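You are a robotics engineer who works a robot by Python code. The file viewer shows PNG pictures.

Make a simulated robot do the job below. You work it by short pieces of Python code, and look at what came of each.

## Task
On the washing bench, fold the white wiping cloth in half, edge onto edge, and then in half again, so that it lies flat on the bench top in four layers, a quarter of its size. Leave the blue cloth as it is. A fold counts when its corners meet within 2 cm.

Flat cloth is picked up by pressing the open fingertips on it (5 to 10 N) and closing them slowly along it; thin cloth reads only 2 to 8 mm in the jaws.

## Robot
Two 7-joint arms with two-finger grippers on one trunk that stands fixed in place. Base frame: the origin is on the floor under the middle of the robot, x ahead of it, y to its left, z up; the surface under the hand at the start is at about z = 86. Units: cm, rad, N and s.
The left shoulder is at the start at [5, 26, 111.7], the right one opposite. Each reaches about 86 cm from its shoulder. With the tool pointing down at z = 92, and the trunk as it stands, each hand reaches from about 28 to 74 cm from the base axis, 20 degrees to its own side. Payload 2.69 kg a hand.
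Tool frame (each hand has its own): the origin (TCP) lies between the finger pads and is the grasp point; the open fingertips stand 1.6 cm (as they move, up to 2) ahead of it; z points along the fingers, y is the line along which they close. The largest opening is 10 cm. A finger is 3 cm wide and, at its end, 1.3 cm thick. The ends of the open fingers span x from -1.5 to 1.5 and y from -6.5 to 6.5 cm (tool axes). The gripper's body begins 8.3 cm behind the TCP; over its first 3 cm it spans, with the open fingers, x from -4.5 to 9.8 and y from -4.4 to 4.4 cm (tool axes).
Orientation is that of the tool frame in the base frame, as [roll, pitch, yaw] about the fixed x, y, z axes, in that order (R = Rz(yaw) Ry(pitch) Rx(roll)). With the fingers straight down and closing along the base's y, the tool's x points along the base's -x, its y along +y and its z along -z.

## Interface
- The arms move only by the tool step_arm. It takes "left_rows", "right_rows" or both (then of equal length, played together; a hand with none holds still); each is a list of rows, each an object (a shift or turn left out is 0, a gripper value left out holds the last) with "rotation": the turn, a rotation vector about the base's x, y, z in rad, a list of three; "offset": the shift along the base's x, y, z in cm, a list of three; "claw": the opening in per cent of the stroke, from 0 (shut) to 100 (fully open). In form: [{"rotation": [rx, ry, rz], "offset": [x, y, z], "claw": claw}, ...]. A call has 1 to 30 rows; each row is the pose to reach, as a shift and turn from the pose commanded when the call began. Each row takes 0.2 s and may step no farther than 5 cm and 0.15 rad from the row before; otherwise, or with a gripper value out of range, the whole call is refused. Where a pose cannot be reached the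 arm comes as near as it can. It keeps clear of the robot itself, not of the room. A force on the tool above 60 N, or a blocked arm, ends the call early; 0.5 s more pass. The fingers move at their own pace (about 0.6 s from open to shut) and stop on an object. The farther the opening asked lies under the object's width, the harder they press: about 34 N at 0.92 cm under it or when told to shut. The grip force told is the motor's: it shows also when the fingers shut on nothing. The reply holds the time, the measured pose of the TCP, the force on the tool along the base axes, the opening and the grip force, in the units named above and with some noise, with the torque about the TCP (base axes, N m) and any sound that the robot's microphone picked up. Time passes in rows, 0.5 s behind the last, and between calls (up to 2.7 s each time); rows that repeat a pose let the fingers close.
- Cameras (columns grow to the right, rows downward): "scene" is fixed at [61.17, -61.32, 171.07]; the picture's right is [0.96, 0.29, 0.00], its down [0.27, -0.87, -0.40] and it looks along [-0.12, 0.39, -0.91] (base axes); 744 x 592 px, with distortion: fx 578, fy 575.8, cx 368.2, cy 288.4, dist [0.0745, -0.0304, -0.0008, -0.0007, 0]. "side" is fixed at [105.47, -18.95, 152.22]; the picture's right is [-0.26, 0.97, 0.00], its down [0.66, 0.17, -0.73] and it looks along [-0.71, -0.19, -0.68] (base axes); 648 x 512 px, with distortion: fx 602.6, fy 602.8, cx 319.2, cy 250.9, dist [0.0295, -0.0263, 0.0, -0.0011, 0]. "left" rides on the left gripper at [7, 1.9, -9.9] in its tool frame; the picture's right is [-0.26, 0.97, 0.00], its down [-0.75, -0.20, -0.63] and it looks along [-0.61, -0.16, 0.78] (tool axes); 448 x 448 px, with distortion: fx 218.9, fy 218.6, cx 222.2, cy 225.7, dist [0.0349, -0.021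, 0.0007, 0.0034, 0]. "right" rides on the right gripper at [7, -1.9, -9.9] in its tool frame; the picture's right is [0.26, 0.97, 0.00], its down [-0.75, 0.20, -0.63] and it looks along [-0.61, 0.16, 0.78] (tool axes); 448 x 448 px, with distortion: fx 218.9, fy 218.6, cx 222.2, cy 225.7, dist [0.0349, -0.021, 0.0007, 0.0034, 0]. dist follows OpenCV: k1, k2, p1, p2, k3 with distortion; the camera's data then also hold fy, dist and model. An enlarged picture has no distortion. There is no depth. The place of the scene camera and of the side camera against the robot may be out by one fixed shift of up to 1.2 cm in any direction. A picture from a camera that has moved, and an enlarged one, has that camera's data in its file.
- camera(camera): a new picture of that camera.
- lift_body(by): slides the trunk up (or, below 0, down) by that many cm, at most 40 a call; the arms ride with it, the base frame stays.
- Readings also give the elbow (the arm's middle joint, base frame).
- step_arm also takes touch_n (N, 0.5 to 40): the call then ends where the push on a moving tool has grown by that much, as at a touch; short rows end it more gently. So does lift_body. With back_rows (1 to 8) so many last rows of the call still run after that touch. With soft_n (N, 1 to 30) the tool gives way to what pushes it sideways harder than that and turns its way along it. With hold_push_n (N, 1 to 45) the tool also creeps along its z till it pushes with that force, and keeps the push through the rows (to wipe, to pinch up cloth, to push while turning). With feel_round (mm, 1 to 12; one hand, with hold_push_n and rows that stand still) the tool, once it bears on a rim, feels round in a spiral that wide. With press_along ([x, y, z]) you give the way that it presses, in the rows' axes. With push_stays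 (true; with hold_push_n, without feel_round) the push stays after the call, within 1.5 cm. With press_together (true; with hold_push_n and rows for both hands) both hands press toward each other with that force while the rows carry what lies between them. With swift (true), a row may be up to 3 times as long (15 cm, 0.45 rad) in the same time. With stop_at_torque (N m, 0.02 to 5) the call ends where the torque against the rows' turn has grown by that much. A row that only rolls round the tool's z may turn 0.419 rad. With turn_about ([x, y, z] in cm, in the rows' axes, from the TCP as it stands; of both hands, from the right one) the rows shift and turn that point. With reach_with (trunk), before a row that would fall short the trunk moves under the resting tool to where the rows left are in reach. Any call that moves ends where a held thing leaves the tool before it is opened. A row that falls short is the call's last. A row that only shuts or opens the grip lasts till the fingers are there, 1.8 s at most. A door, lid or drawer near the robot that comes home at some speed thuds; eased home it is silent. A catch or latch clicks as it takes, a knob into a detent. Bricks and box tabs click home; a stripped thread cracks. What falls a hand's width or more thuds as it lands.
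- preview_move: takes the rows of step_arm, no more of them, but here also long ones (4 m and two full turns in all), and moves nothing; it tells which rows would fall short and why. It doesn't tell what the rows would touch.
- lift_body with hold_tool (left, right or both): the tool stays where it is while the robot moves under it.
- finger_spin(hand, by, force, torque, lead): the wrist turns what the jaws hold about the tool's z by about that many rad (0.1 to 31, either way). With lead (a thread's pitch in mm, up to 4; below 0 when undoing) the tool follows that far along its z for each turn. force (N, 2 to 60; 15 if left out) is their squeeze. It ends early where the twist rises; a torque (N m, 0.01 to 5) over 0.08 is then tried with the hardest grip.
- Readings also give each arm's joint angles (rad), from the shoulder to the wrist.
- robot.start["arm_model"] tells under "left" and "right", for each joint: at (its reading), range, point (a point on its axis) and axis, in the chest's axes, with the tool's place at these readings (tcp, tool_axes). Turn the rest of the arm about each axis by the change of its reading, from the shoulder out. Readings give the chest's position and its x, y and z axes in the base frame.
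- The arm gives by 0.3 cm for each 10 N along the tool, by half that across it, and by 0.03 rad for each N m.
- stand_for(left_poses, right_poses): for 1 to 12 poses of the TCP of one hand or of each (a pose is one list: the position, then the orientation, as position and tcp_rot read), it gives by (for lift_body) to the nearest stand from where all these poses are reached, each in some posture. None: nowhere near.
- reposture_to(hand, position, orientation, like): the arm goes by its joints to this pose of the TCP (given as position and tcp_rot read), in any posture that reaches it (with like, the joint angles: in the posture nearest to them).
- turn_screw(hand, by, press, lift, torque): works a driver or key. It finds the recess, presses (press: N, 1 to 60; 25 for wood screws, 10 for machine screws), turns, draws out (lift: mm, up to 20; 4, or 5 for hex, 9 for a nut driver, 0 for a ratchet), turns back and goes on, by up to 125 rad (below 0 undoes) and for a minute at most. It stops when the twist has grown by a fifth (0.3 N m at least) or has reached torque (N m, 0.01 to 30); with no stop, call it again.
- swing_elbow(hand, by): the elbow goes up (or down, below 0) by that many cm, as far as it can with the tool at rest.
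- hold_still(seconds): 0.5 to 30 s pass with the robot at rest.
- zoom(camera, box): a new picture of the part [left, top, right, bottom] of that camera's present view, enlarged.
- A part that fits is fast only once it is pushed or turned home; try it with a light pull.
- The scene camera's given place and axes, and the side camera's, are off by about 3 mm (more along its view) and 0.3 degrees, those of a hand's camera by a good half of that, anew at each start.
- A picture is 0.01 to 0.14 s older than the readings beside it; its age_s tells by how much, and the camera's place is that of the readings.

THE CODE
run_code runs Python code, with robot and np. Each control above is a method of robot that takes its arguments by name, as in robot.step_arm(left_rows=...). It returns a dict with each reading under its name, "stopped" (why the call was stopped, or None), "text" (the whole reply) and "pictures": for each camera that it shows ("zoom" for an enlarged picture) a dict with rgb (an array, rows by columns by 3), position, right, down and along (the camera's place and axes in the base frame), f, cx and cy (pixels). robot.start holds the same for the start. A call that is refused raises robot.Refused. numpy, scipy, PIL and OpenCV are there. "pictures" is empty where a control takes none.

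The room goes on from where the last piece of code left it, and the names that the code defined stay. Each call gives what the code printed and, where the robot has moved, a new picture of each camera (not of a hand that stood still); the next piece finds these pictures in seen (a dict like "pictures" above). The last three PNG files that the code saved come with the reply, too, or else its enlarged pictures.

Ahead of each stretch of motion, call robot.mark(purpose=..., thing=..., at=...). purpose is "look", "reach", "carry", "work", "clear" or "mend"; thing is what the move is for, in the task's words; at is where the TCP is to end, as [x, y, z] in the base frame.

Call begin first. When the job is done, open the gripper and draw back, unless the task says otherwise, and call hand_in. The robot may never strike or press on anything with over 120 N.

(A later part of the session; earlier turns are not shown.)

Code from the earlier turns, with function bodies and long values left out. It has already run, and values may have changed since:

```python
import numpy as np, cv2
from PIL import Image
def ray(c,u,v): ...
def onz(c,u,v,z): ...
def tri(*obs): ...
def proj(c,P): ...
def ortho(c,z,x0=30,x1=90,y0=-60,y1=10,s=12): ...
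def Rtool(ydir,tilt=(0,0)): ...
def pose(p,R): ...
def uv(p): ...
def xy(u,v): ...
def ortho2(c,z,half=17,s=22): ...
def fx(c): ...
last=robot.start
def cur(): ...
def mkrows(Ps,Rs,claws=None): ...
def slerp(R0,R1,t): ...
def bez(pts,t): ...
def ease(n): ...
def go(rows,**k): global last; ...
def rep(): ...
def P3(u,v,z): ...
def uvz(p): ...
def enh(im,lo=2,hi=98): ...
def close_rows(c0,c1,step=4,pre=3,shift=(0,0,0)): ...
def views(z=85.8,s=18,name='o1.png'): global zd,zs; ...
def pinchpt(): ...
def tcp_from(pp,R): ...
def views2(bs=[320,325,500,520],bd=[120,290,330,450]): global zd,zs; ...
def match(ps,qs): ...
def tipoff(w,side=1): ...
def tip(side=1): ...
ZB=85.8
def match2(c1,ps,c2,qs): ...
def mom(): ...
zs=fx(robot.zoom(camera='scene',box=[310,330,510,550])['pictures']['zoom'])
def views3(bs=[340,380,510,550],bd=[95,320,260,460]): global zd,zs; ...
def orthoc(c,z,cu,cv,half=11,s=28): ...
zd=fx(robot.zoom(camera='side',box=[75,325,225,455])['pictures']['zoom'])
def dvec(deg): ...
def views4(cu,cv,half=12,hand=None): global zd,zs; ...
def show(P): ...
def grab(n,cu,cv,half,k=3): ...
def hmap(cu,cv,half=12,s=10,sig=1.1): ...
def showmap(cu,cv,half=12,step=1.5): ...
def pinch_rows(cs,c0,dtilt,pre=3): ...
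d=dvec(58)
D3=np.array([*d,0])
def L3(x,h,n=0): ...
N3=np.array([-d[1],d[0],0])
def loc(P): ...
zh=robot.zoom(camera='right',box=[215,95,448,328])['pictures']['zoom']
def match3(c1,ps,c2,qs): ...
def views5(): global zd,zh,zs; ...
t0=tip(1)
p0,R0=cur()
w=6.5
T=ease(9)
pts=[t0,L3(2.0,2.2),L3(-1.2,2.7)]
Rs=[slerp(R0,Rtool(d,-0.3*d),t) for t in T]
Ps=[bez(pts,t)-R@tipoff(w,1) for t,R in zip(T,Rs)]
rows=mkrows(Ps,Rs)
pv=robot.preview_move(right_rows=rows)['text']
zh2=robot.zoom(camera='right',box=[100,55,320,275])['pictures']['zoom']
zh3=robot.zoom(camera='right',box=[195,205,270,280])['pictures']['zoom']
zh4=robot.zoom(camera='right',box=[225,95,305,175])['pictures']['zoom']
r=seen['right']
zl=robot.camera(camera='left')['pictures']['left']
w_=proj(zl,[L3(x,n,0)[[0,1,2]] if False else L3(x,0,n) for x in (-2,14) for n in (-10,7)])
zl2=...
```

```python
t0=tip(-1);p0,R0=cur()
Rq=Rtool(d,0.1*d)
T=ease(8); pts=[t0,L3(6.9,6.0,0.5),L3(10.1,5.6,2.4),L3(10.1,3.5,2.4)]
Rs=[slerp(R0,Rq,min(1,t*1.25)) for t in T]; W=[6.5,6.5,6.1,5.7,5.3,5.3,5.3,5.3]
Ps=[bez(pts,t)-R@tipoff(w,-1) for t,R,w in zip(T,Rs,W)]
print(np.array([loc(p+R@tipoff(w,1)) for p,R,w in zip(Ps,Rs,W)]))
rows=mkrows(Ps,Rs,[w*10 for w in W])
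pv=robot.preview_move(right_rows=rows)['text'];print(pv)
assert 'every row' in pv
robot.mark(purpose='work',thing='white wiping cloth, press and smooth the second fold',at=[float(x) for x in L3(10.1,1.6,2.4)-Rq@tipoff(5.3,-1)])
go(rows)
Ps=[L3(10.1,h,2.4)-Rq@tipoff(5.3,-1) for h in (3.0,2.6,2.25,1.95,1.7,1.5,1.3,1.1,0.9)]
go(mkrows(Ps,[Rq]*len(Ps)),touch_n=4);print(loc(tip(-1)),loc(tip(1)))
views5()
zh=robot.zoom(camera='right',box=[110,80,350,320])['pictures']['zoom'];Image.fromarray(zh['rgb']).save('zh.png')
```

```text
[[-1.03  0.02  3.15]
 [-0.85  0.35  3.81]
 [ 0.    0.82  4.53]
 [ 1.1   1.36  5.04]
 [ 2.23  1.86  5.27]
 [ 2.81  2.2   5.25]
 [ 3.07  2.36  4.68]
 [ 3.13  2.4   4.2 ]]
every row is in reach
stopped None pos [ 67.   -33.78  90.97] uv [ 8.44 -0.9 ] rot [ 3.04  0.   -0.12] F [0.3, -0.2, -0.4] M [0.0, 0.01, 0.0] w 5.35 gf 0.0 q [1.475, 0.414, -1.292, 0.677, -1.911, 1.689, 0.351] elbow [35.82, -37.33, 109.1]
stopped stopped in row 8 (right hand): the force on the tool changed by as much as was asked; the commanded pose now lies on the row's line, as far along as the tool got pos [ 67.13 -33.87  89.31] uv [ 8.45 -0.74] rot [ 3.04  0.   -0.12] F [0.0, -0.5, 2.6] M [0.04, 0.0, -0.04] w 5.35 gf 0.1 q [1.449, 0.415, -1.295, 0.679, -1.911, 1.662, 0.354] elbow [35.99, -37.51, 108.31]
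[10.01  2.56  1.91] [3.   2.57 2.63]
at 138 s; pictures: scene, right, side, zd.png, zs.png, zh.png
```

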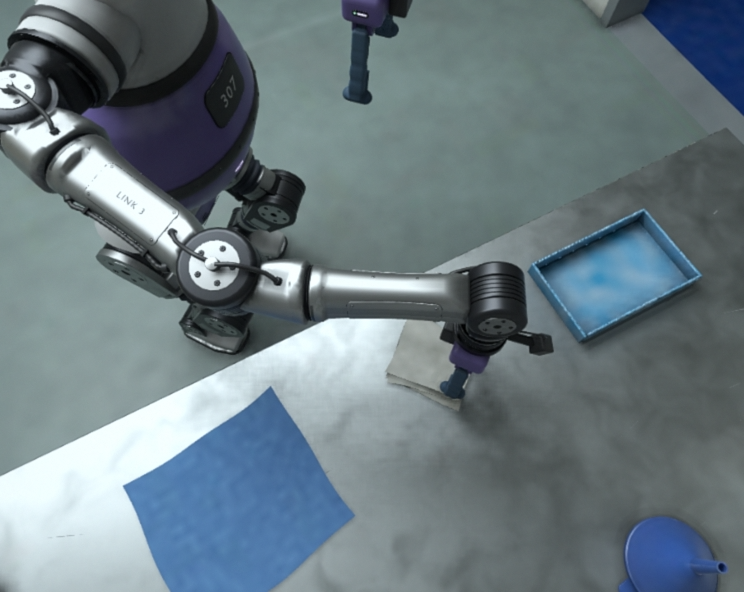

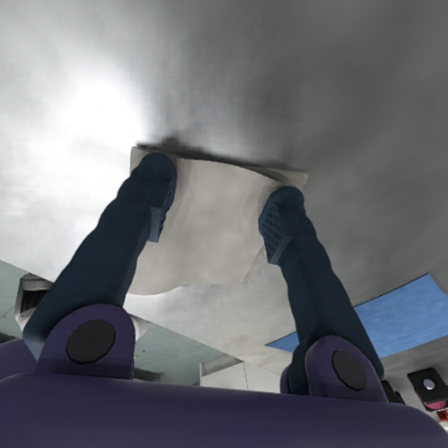

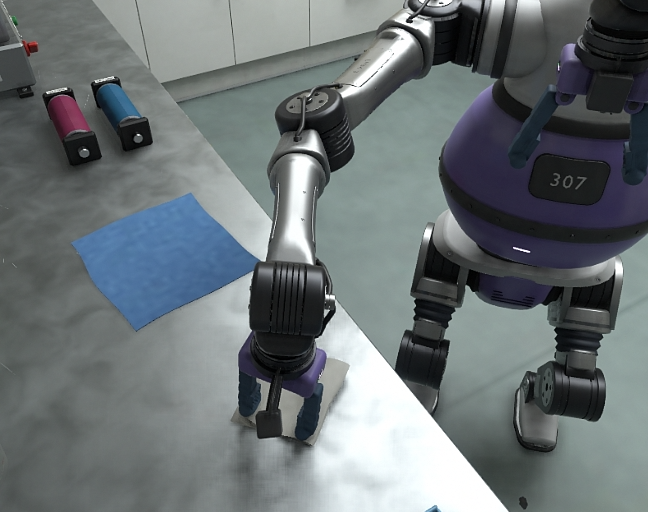

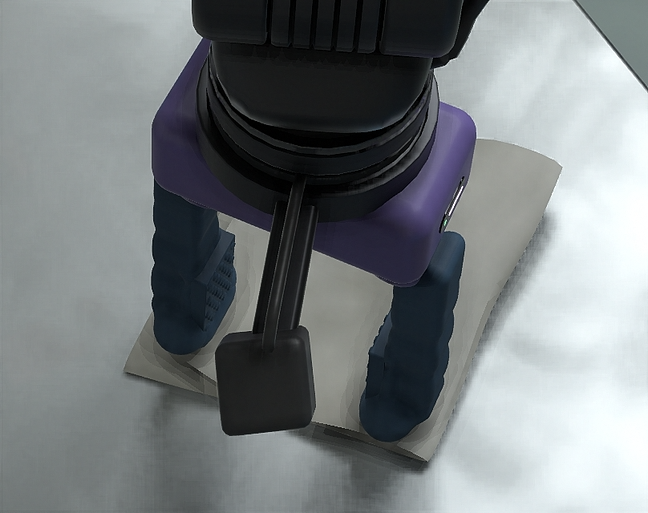

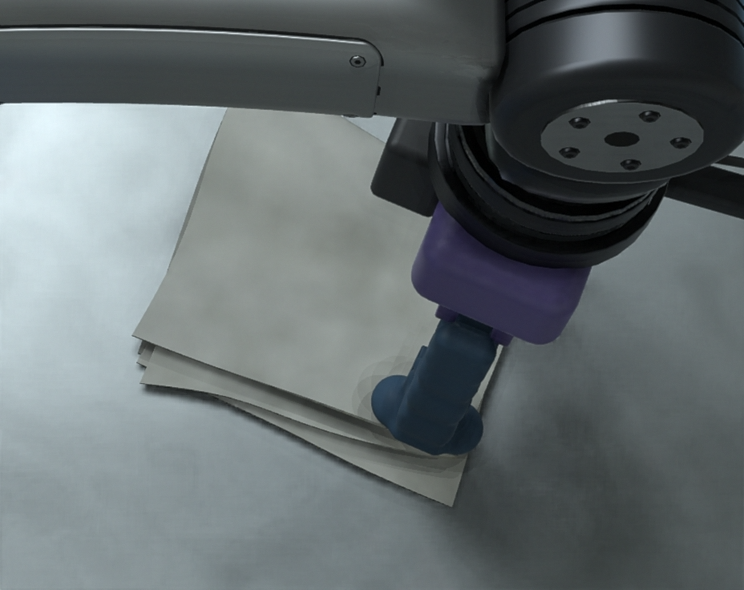

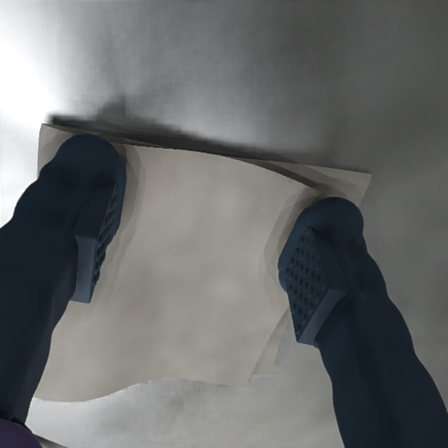

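```python
def mom2():
    M=np.array(last['right_moment']);F_=np.array(last['right_contact_force']);print('M_n',M@N3,'M_d',M@D3,'F_d',F_@D3,'Fz',F_[2], last.get('right_mean force'))
t0=tip(-1);p0,R0=cur()
Rs=[slerp(R0,Rtool(d,-0.02*d),t) for t in (0.25,0.5,0.7,0.85,1.0)]
Ps=[t0-R@tipoff(5.35,-1) for R in Rs]
go(mkrows(Ps,Rs),hold_push_n=4);mom2();print(loc(tip(-1)),loc(tip(1)))
zh=robot.zoom(camera='right',box=[110,80,350,320])['pictures']['zoom']
zs=fx(robot.zoom(camera='scene',box=[370,330,490,430])['pictures']['zoom'])
```

```text
stopped None pos [ 66.86 -34.25  88.81] uv [ 7.98 -0.71] rot [-3.12  0.   -0.12] F [-0.1, -1.2, 3.4] M [0.06, 0.03, 0.01] w 5.35 gf 0.1 q [1.421, 0.461, -1.234, 0.691, -1.84, 1.628, 0.321] elbow [35.05, -39.05, 108.03]
M_n 0.05599393468035559 M_d -0.03694156573579511 F_d 1.2033616119662067 Fz 3.4 None
[9.78 2.35 1.85] [2.73 2.34 1.67]
at 139 s; pictures: scene, right, side, 207_zoom.png, 208_zoom.png
```

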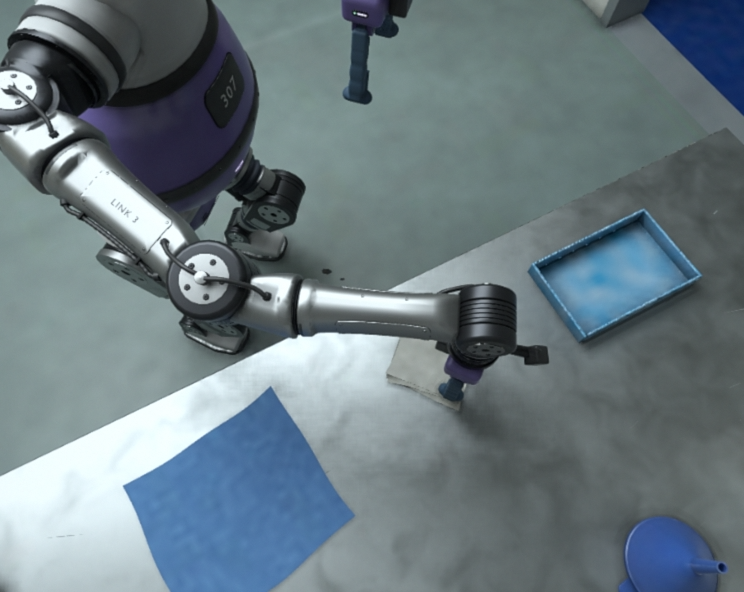

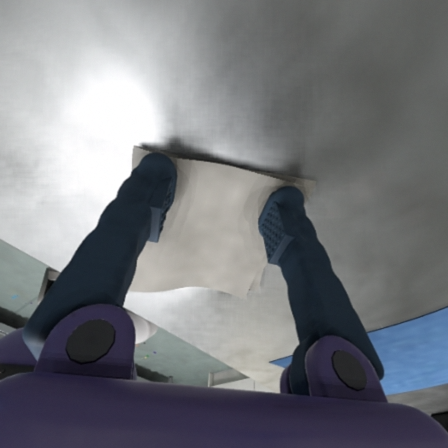

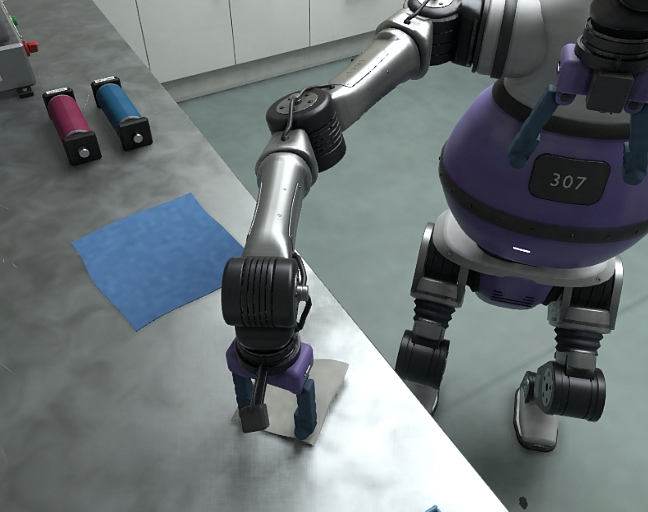

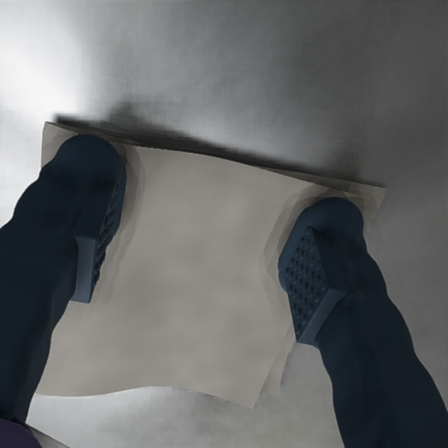

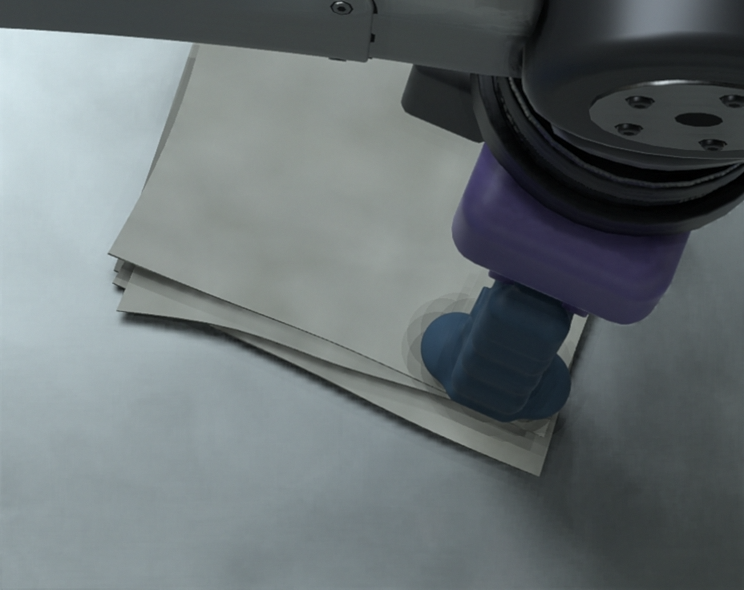

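```python
t0=tip(-1);p0,R0=cur()
W=[5.7,6.1,6.5]
Rs=[slerp(R0,Rtool(d,-0.03*d),t) for t in (0.5,1,1)]
Ps=[t0-R@tipoff(w,-1) for R,w in zip(Rs,W)]
go(mkrows(Ps,Rs,[w*10 for w in W]),hold_push_n=4);mom2();print(loc(tip(-1)),loc(tip(1)))
zh=robot.zoom(camera='right',box=[110,80,350,320])['pictures']['zoom']
zs=fx(robot.zoom(camera='scene',box=[370,330,490,430])['pictures']['zoom'])
zd=fx(robot.zoom(camera='side',box=[215,340,365,460])['pictures']['zoom'])
```

```text
stopped None pos [ 66.87 -34.6   88.79] uv [ 7.72 -0.48] rot [-3.11  0.   -0.12] F [0.9, 0.1, 2.0] M [0.06, 0.02, 0.04] w 6.34 gf 0.2 q [1.417, 0.473, -1.23, 0.689, -1.834, 1.623, 0.304] elbow [35.17, -39.22, 107.55]
M_n 0.05718654779977123 M_d -0.027012936729361354 F_d -0.20662147081174528 Fz 2.0 None
[9.94 2.39 1.9 ] [1.9  2.4  1.63]
at 141 s; pictures: scene, right, side, 211_zoom.png, 212_zoom.png, 213_zoom.png
```

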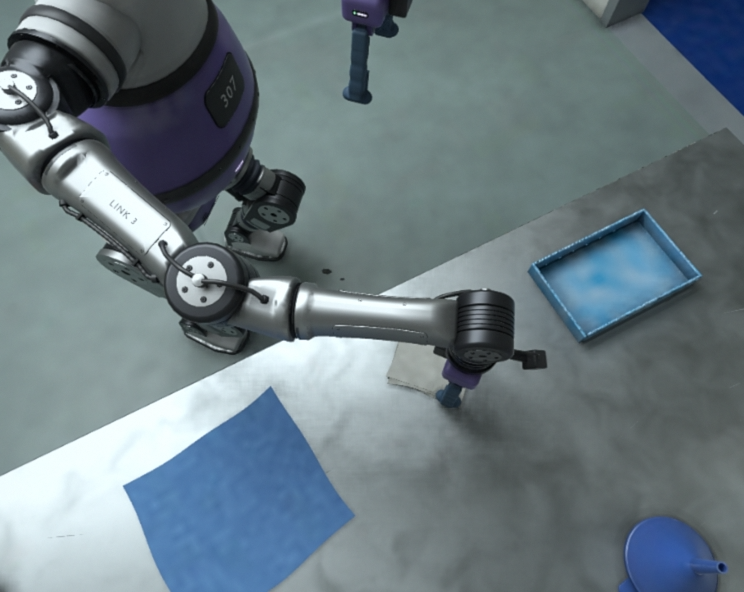

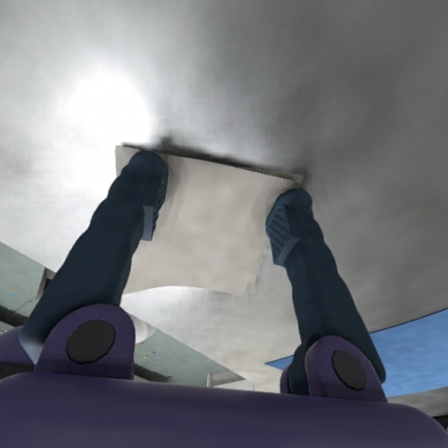

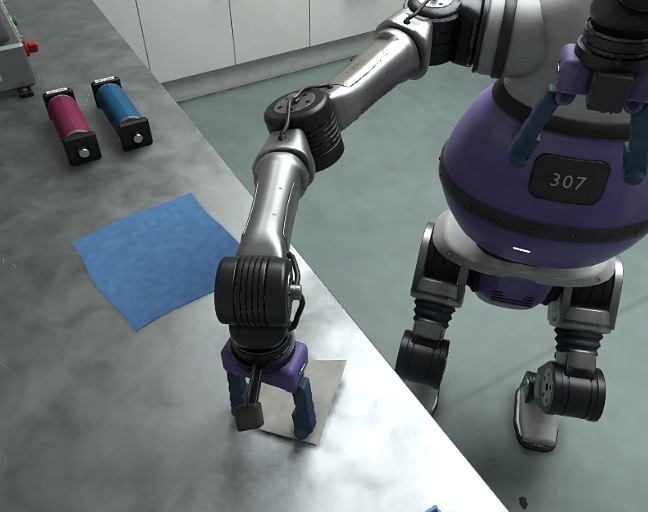

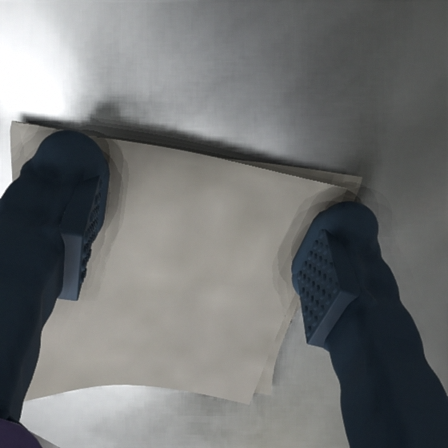

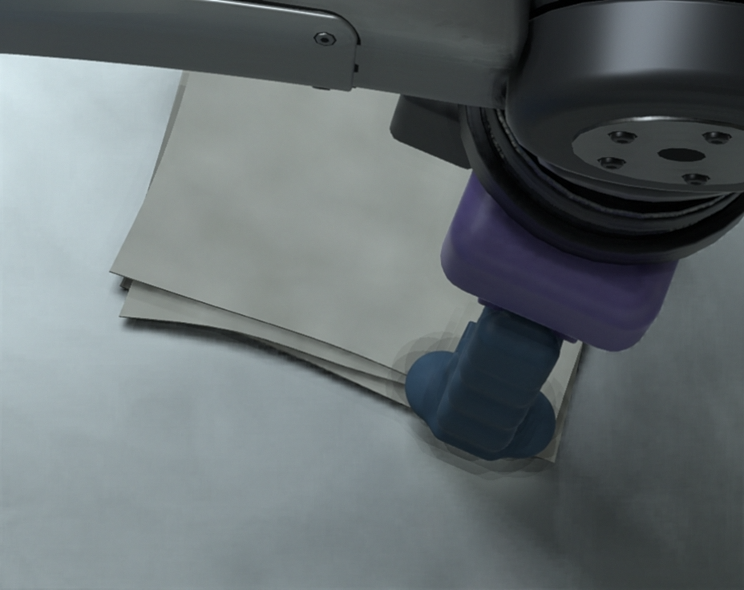

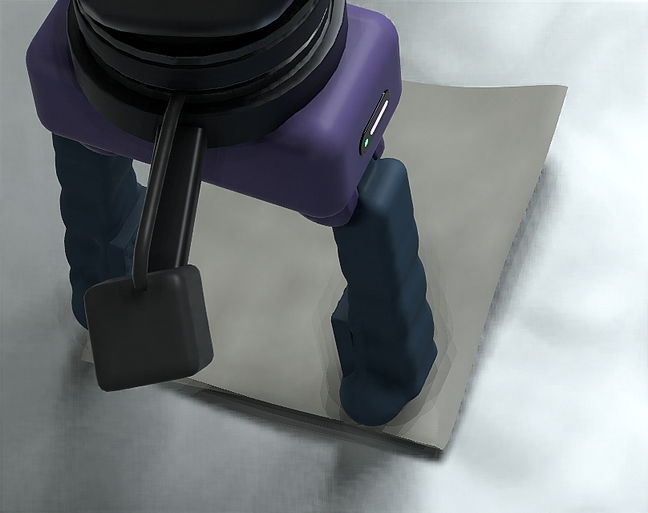

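```python
p0,R0=cur(); tgt=np.array([51.0,-35.0,101.0])
T=ease(12); pts=[p0,p0+[0,0,9],p0*0.5+tgt*0.5+[0,0,6],tgt]
Ps=[bez(pts,t) for t in T]; Rs=[slerp(R0,Rtool(dvec(45)),t) for t in T]
rows=mkrows(Ps,Rs,[None]*3+[75,88]+[100]*7)
pv=robot.preview_move(right_rows=rows)['text'];print(pv)
assert 'every row' in pv
robot.mark(purpose='clear',thing='white wiping cloth',at=[float(x) for x in tgt])
go(rows)
zs=fx(robot.zoom(camera='scene',box=[370,305,496,420])['pictures']['zoom']);Image.fromarray(zs['rgb']).save('zs.png')
zd=fx(robot.zoom(camera='side',box=[220,335,365,455])['pictures']['zoom']);Image.fromarray(zd['rgb']).save('zd.png')
zl2=robot.zoom(camera='left',box=[73,185,170,265])['pictures']['zoom'];Image.fromarray(zl2['rgb']).save('zl.png')
```

```text
every row is in reach
stopped None pos [ 50.98 -35.14 100.7 ] uv [ -2.67 -12.52] rot [ 3.13 -0.    0.1 ] F [0.0, -0.2, -0.3] M [-0.01, -0.01, -0.03] w 9.98 gf 0.1 q [1.529, 0.965, -1.248, 1.627, -1.588, 1.862, 0.55] elbow [25.23, -52.13, 111.9]
at 143 s; pictures: scene, right, side, zs.png, zd.png, zl.png
```

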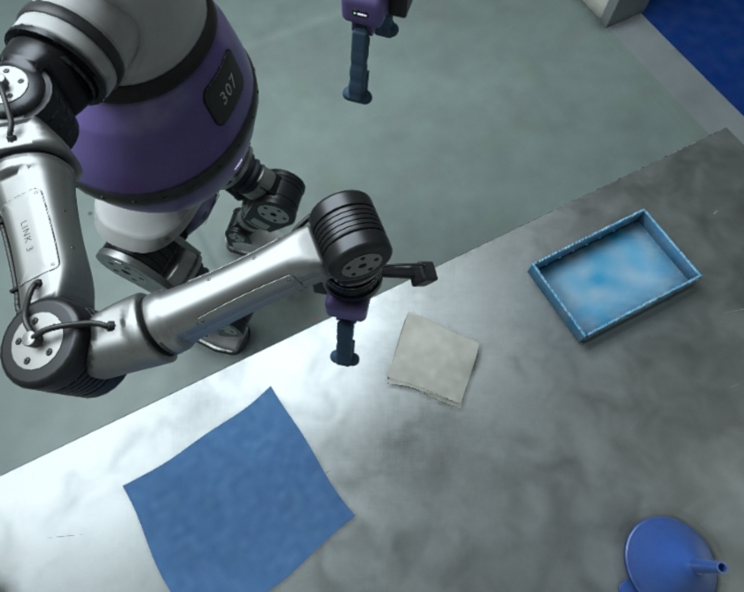

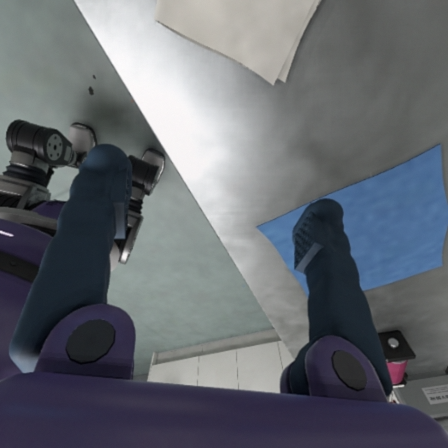

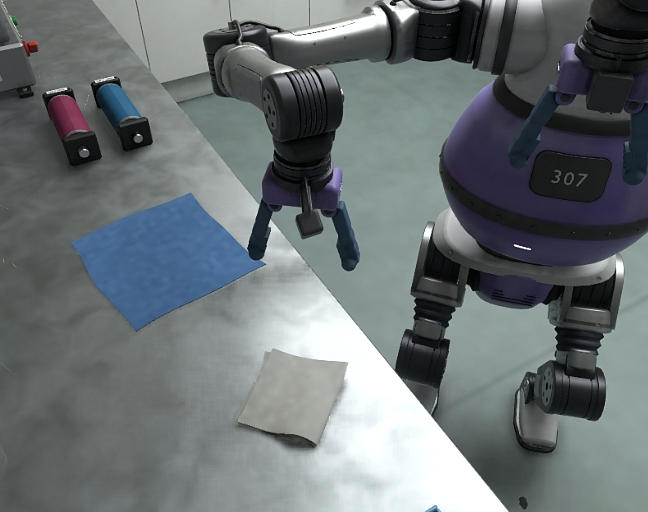

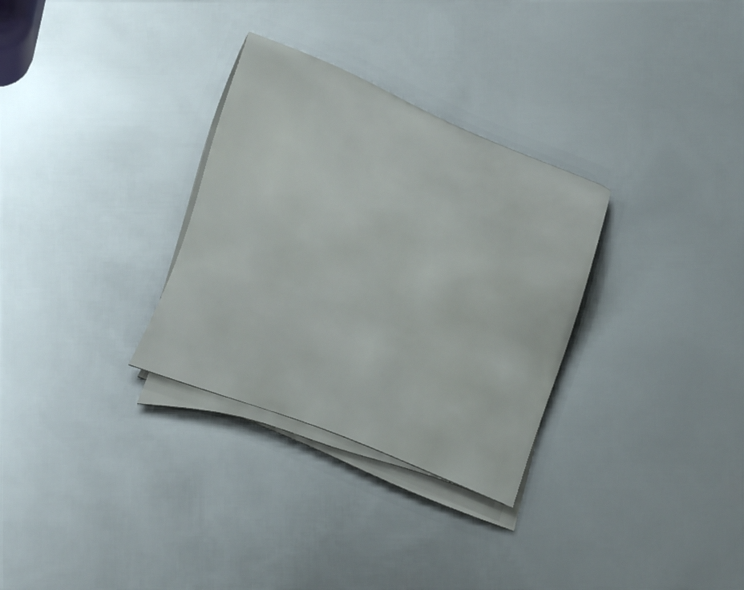

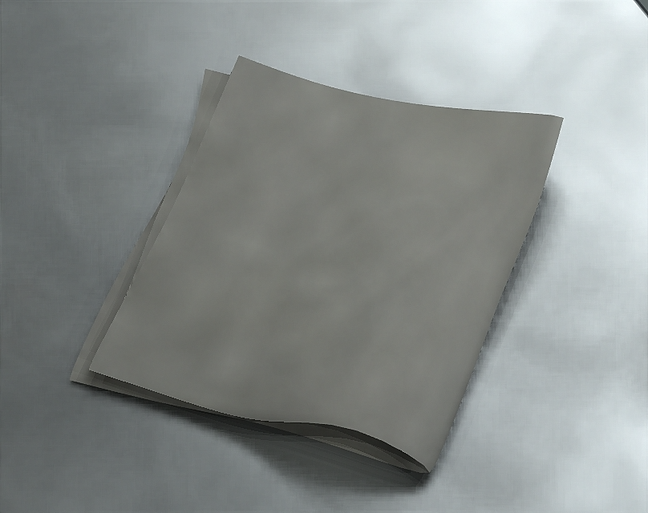

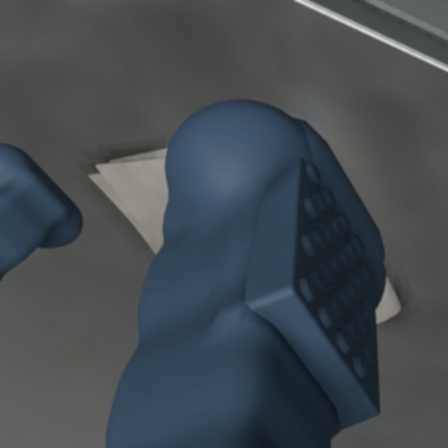

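```python
pts={}
for n,p,q in [('L4 free',(128,365),(239,56)),('L3 free',(137,404),(205,70)),('top tube',(513,508),(89,370)),('bottom tube',(514,530),(70,380)),('crease tube',(610,193),(428,471)),('crease free',(248,33),(563,118))]:
    P,e=tri((zs,*p),(zd,*q)); pts[n]=P; print(n,loc(P),round(e[0],2))
pts['L2 free']=onz(zs,137,378,ZB+0.3); print(loc(pts['L2 free']))
for a_,b_ in [('L4 free','L3 free'),('L4 free','L2 free'),('L3 free','L2 free'),('top tube','bottom tube')]: print(a_,b_,round(float(np.linalg.norm(pts[a_]-pts[b_])),2))
o=match3(zs,[(602,220),(591,262),(578,305),(562,355),(545,410),(530,460)],zd,[(428,471),(415,458),(385,440),(350,428),(310,422),(260,420),(210,411),(150,392),(89,370)])
zh=robot.zoom(camera='right',box=[140,0,340,110])['pictures']['zoom'];Image.fromarray(zh['rgb']).save('zh.png')
zh3=robot.zoom(camera='right',box=[240,30,315,105])['pictures']['zoom'];Image.fromarray(zh3['rgb']).save('zh3.png')
a0=robot.start['pictures']['scene']['rgb'].astype(int);a1=seen['scene']['rgb'].astype(int)
m=lambda im:((im[...,2]-im[...,0])>55)[380:,100:370]
print('blue overlap',(m(a0)&m(a1)).sum()/(m(a0)|m(a1)).sum())
```

```text
L4 free [ 1.18 -7.14  0.51] 0.04
L3 free [ 0.29 -6.45  0.18] 0.05
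top tube [1.88 4.7  0.27] 0.04
bottom tube [ 1.39  4.98 -0.13] 0.06
crease tube [12.16  4.02  0.16] 0.02
crease free [11.91 -7.83  1.66] 0.0
[ 1.01 -6.79  0.3 ]
L4 free L3 free 1.17
L4 free L2 free 0.44
L3 free L2 free 0.81
top tube bottom tube 0.69
(602, 220) [10.89  4.05  1.08] 0.005
(591, 262) [9.5  4.19 1.15] 0.006
(578, 305) [8.22 4.31 0.79] 0.002
(562, 355) [6.78 4.41 0.24] 0.006
(545, 410) [5.06 4.55 0.07] 0.011
(530, 460) [3.49 4.64 0.09] 0.01
blue overlap 0.9981291916696082
at 143 s; pictures: zh.png, zh3.png
```

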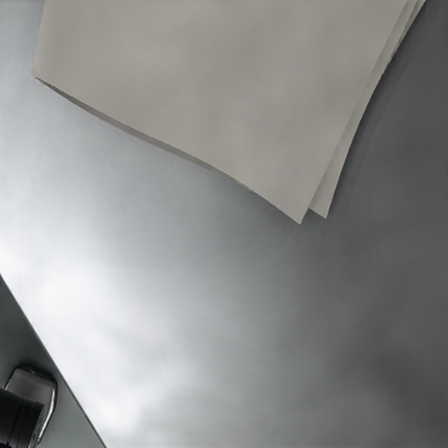

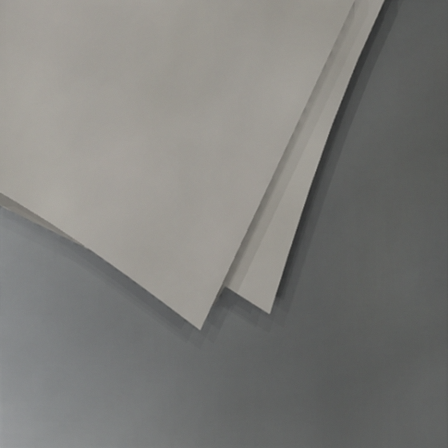

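```python
P,e=tri((zs,248,33),(zh,33,75));print('crease free scene+hand',loc(P),e[0])
P,e=tri((zd,563,118),(zh,33,75));print('crease free side+hand',loc(P),e[0])
P,e=tri((zd,239,56),(zh,301,223));print('L4 side+hand',loc(P),e[0])
P,e=tri((zs,128,365),(zh,301,223));print('L4 scene+hand',loc(P),e[0])
o=match3(zs,[(243,55),(228,95),(212,145),(195,205),(175,265),(155,315)],zd,[(563,118),(540,114),(490,110),(430,104),(370,96),(310,83),(270,70),(239,56)])
za=robot.zoom(camera='right',box=[145,5,265,75])['pictures']['zoom'];Image.fromarray(enh(za['rgb'])).save('a.png')
zb=robot.zoom(camera='side',box=[290,345,365,420])['pictures']['zoom'];Image.fromarray(enh(zb['rgb'])).save('b.png')
zc=robot.zoom(camera='scene',box=[378,305,448,375])['pictures']['zoom'];Image.fromarray(enh(zc['rgb'])).save('c.png')
```

```text
crease free scene+hand [12.54 -7.94  0.09] 0.039139321604308636
crease free side+hand [12.05 -7.77  1.86] 0.11936004247088779
L4 side+hand [ 1.22 -7.09  0.52] 0.058795270272614504
L4 scene+hand [ 1.25 -7.14  0.4 ] 0.036608644169805374
(243, 55) [11.19 -7.7   1.66] 0.008
(228, 95) [ 9.96 -7.66  1.26] 0.009
(212, 145) [ 8.39 -7.5   0.93] 0.007
(195, 205) [ 6.51 -7.26  0.66] 0.004
(175, 265) [ 4.59 -7.09  0.48] 0.01
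(155, 315) [ 2.98 -7.05  0.35] 0.006
at 143 s; pictures: a.png, b.png, c.png
```

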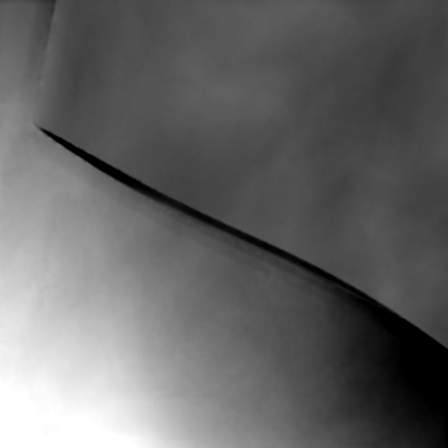

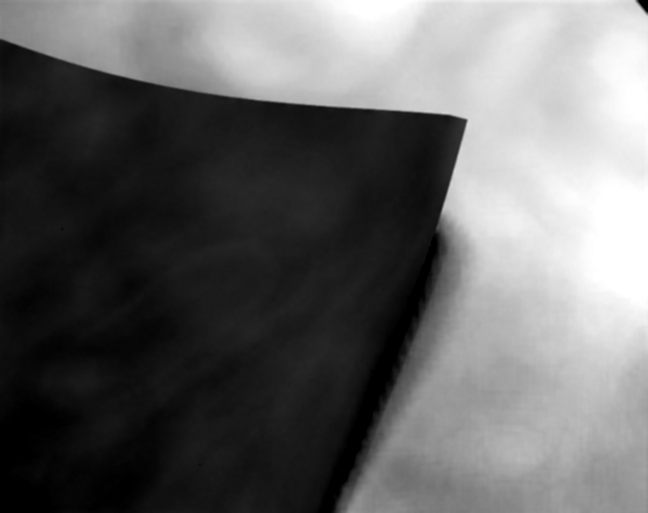

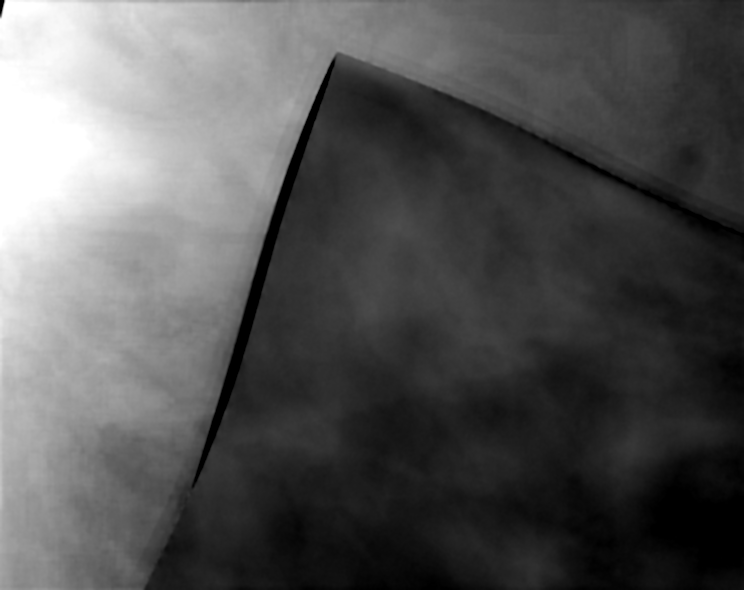

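```python
p0,R0=cur(); Rz=Rtool(dvec(54)); tgt=L3(10.3,4.8,-5.6)
T=ease(8); pts_=[p0,p0*0.3+tgt*0.7+[0,0,4],tgt+[0,0,3],tgt]
Ps=[bez(pts_,t) for t in T]; Rs=[slerp(R0,Rz,t) for t in T]
rows=mkrows(Ps,Rs,[80,60,40,20,6,6,6,6])
pv=robot.preview_move(right_rows=rows)['text'];print(pv)
assert 'every row' in pv
robot.mark(purpose='work',thing='white wiping cloth, press the second crease flat',at=[float(x) for x in L3(10.3,2.8,-5.6)])
go(rows)
Ps=[L3(10.3,h,-5.6) for h in (4.3,3.8,3.4,3.1,2.85,2.6,2.4,2.2,2.0)]
go(mkrows(Ps,[Rz]*len(Ps)),touch_n=5);print(loc(cur()[0]))
p0,R0=cur(); tgt=np.array([49.0,-34.0,103.0])
T=ease(11); pts_=[p0,p0+[0,0,9],p0*0.5+tgt*0.5+[0,0,6],tgt]
Ps=[bez(pts_,t) for t in T]
robot.mark(purpose='clear',thing='white wiping cloth',at=[float(x) for x in tgt])
go(mkrows(Ps,[Rz]*len(Ps),[None]*3+[30,55,80]+[100]*5))
zs=fx(robot.zoom(camera='scene',box=[370,305,496,420])['pictures']['zoom']);Image.fromarray(zs['rgb']).save('zs.png')
zd=fx(robot.zoom(camera='side',box=[220,335,365,455])['pictures']['zoom']);Image.fromarray(zd['rgb']).save('zd.png')
```

```text
every row is in reach
stopped None pos [ 59.63 -29.06  90.77] uv [ 7.49 -9.6 ] rot [-3.14 -0.   -0.05] F [0.9, -0.4, -0.4] M [0.01, -0.04, -0.02] w 0.65 gf 0.0 q [1.41, 0.668, -1.328, 1.271, -1.735, 1.667, 0.627] elbow [31.85, -44.79, 108.24]
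stopped stopped in row 8 (right hand): the force on the tool changed by as much as was asked; the commanded pose now lies on the row's line, as far along as the tool got pos [ 59.24 -29.35  88.6 ] uv [ 7.02 -9.72] rot [-3.14 -0.   -0.05] F [-0.2, 0.3, 2.3] M [-0.01, -0.03, 0.02] w 0.65 gf 0.1 q [1.374, 0.679, -1.337, 1.281, -1.751, 1.628, 0.625] elbow [31.59, -45.09, 107.65]
[10.18 -5.81  2.8 ]
stopped None pos [ 49.11 -33.96 102.95] uv [ -2.93 -14.72] rot [-3.14  0.   -0.05] F [0.2, -0.2, 0.2] M [-0.01, -0.01, 0.01] w 9.94 gf 0.0 q [1.66, 0.993, -1.358, 1.684, -1.485, 1.848, 0.759] elbow [24.59, -52.68, 114.5]
at 150 s; pictures: scene, right, side, zs.png, zd.png
```

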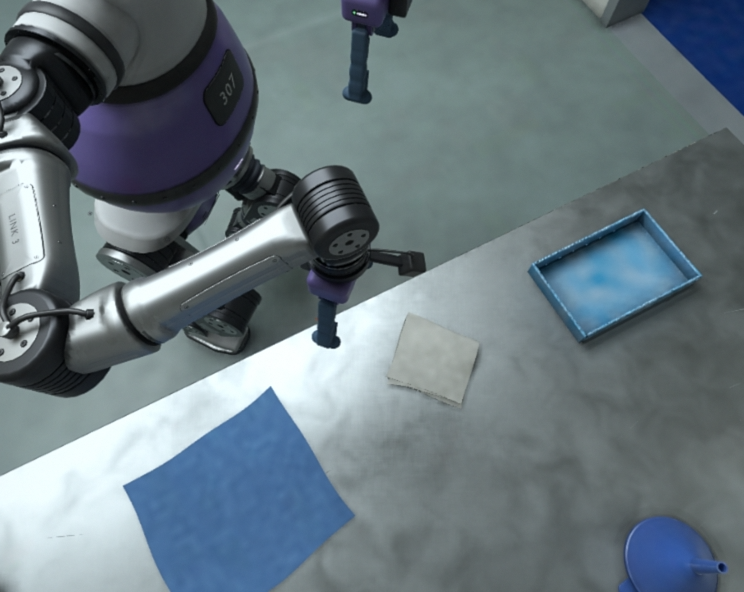

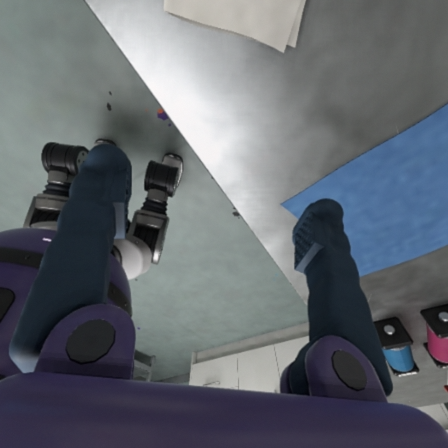

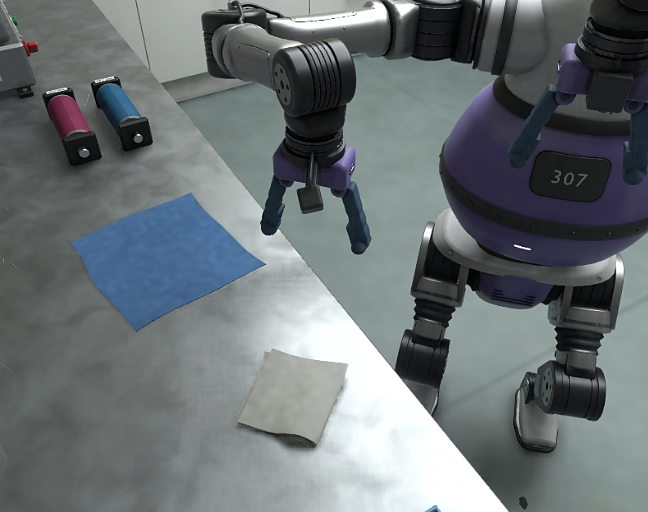

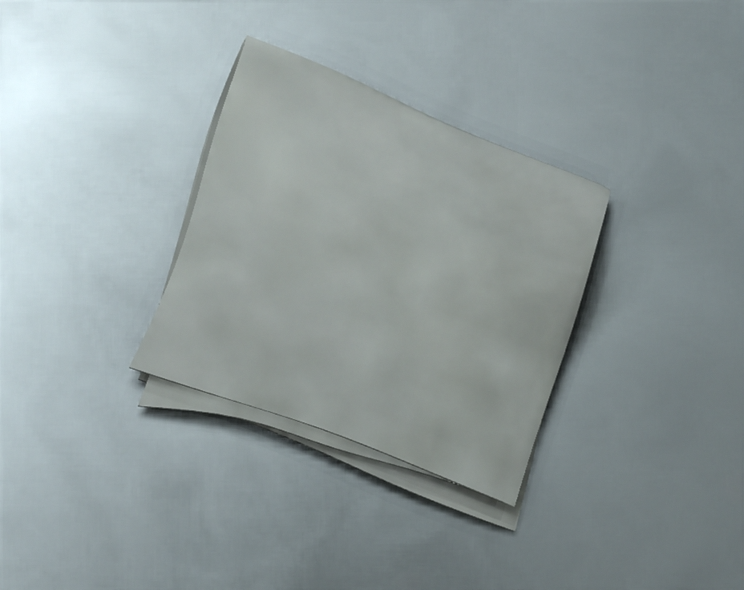

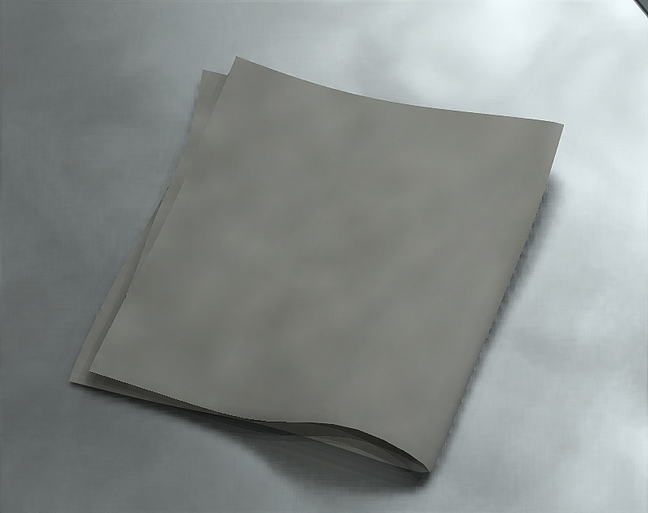

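```python
pts={}
for n,p,q in [('L4 free',(129,367),(237,57)),('L3 free',(138,406),(203,70)),('top tube',(514,507),(90,371)),('bottom tube',(514,530),(69,381)),('crease tube',(609,193),(429,471)),('crease free',(247,37),(564,124))]:
    P,e=tri((zs,*p),(zd,*q)); pts[n]=P; print(n,loc(P),round(e[0],2))
pts['L2 free']=onz(zs,138,380,ZB+0.1)
for a_,b_ in [('L4 free','L3 free'),('L4 free','L2 free'),('L3 free','L2 free'),('top tube','bottom tube'),('L4 free','top tube'),('L4 free','crease free')]: print(a_,b_,round(float(np.linalg.norm(pts[a_]-pts[b_])),2))
a1=seen['scene']['rgb'].astype(int);print('blue overlap',(m(a0)&m(a1)).sum()/(m(a0)|m(a1)).sum())
z=robot.zoom(camera='scene',box=[376,355,426,400])['pictures']['zoom'];Image.fromarray(enh(z['rgb'])).save('a.png')
```

```text
L4 free [ 1.14 -7.08  0.5 ] 0.05
L3 free [ 0.24 -6.4   0.22] 0.05
top tube [1.92 4.72 0.26] 0.04
bottom tube [ 1.38  5.   -0.15] 0.07
crease tube [12.17  3.99  0.11] 0.03
crease free [11.93 -7.85  1.32] 0.02
L4 free L3 free 1.16
L4 free L2 free 0.53
L3 free L2 free 0.87
top tube bottom tube 0.74
L4 free top tube 11.83
L4 free crease free 10.85
blue overlap 0.9979536393465759
at 150 s; pictures: a.png
```

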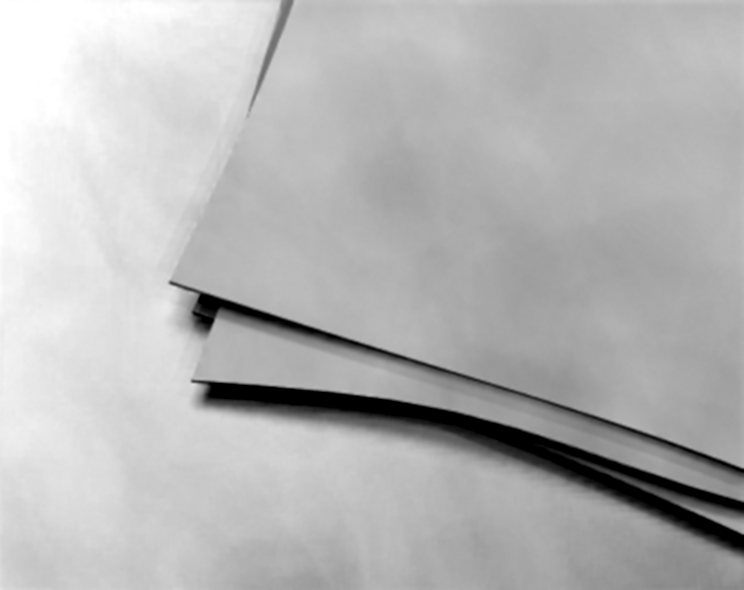

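Request:
hand_in()

```text
Handed in.
```

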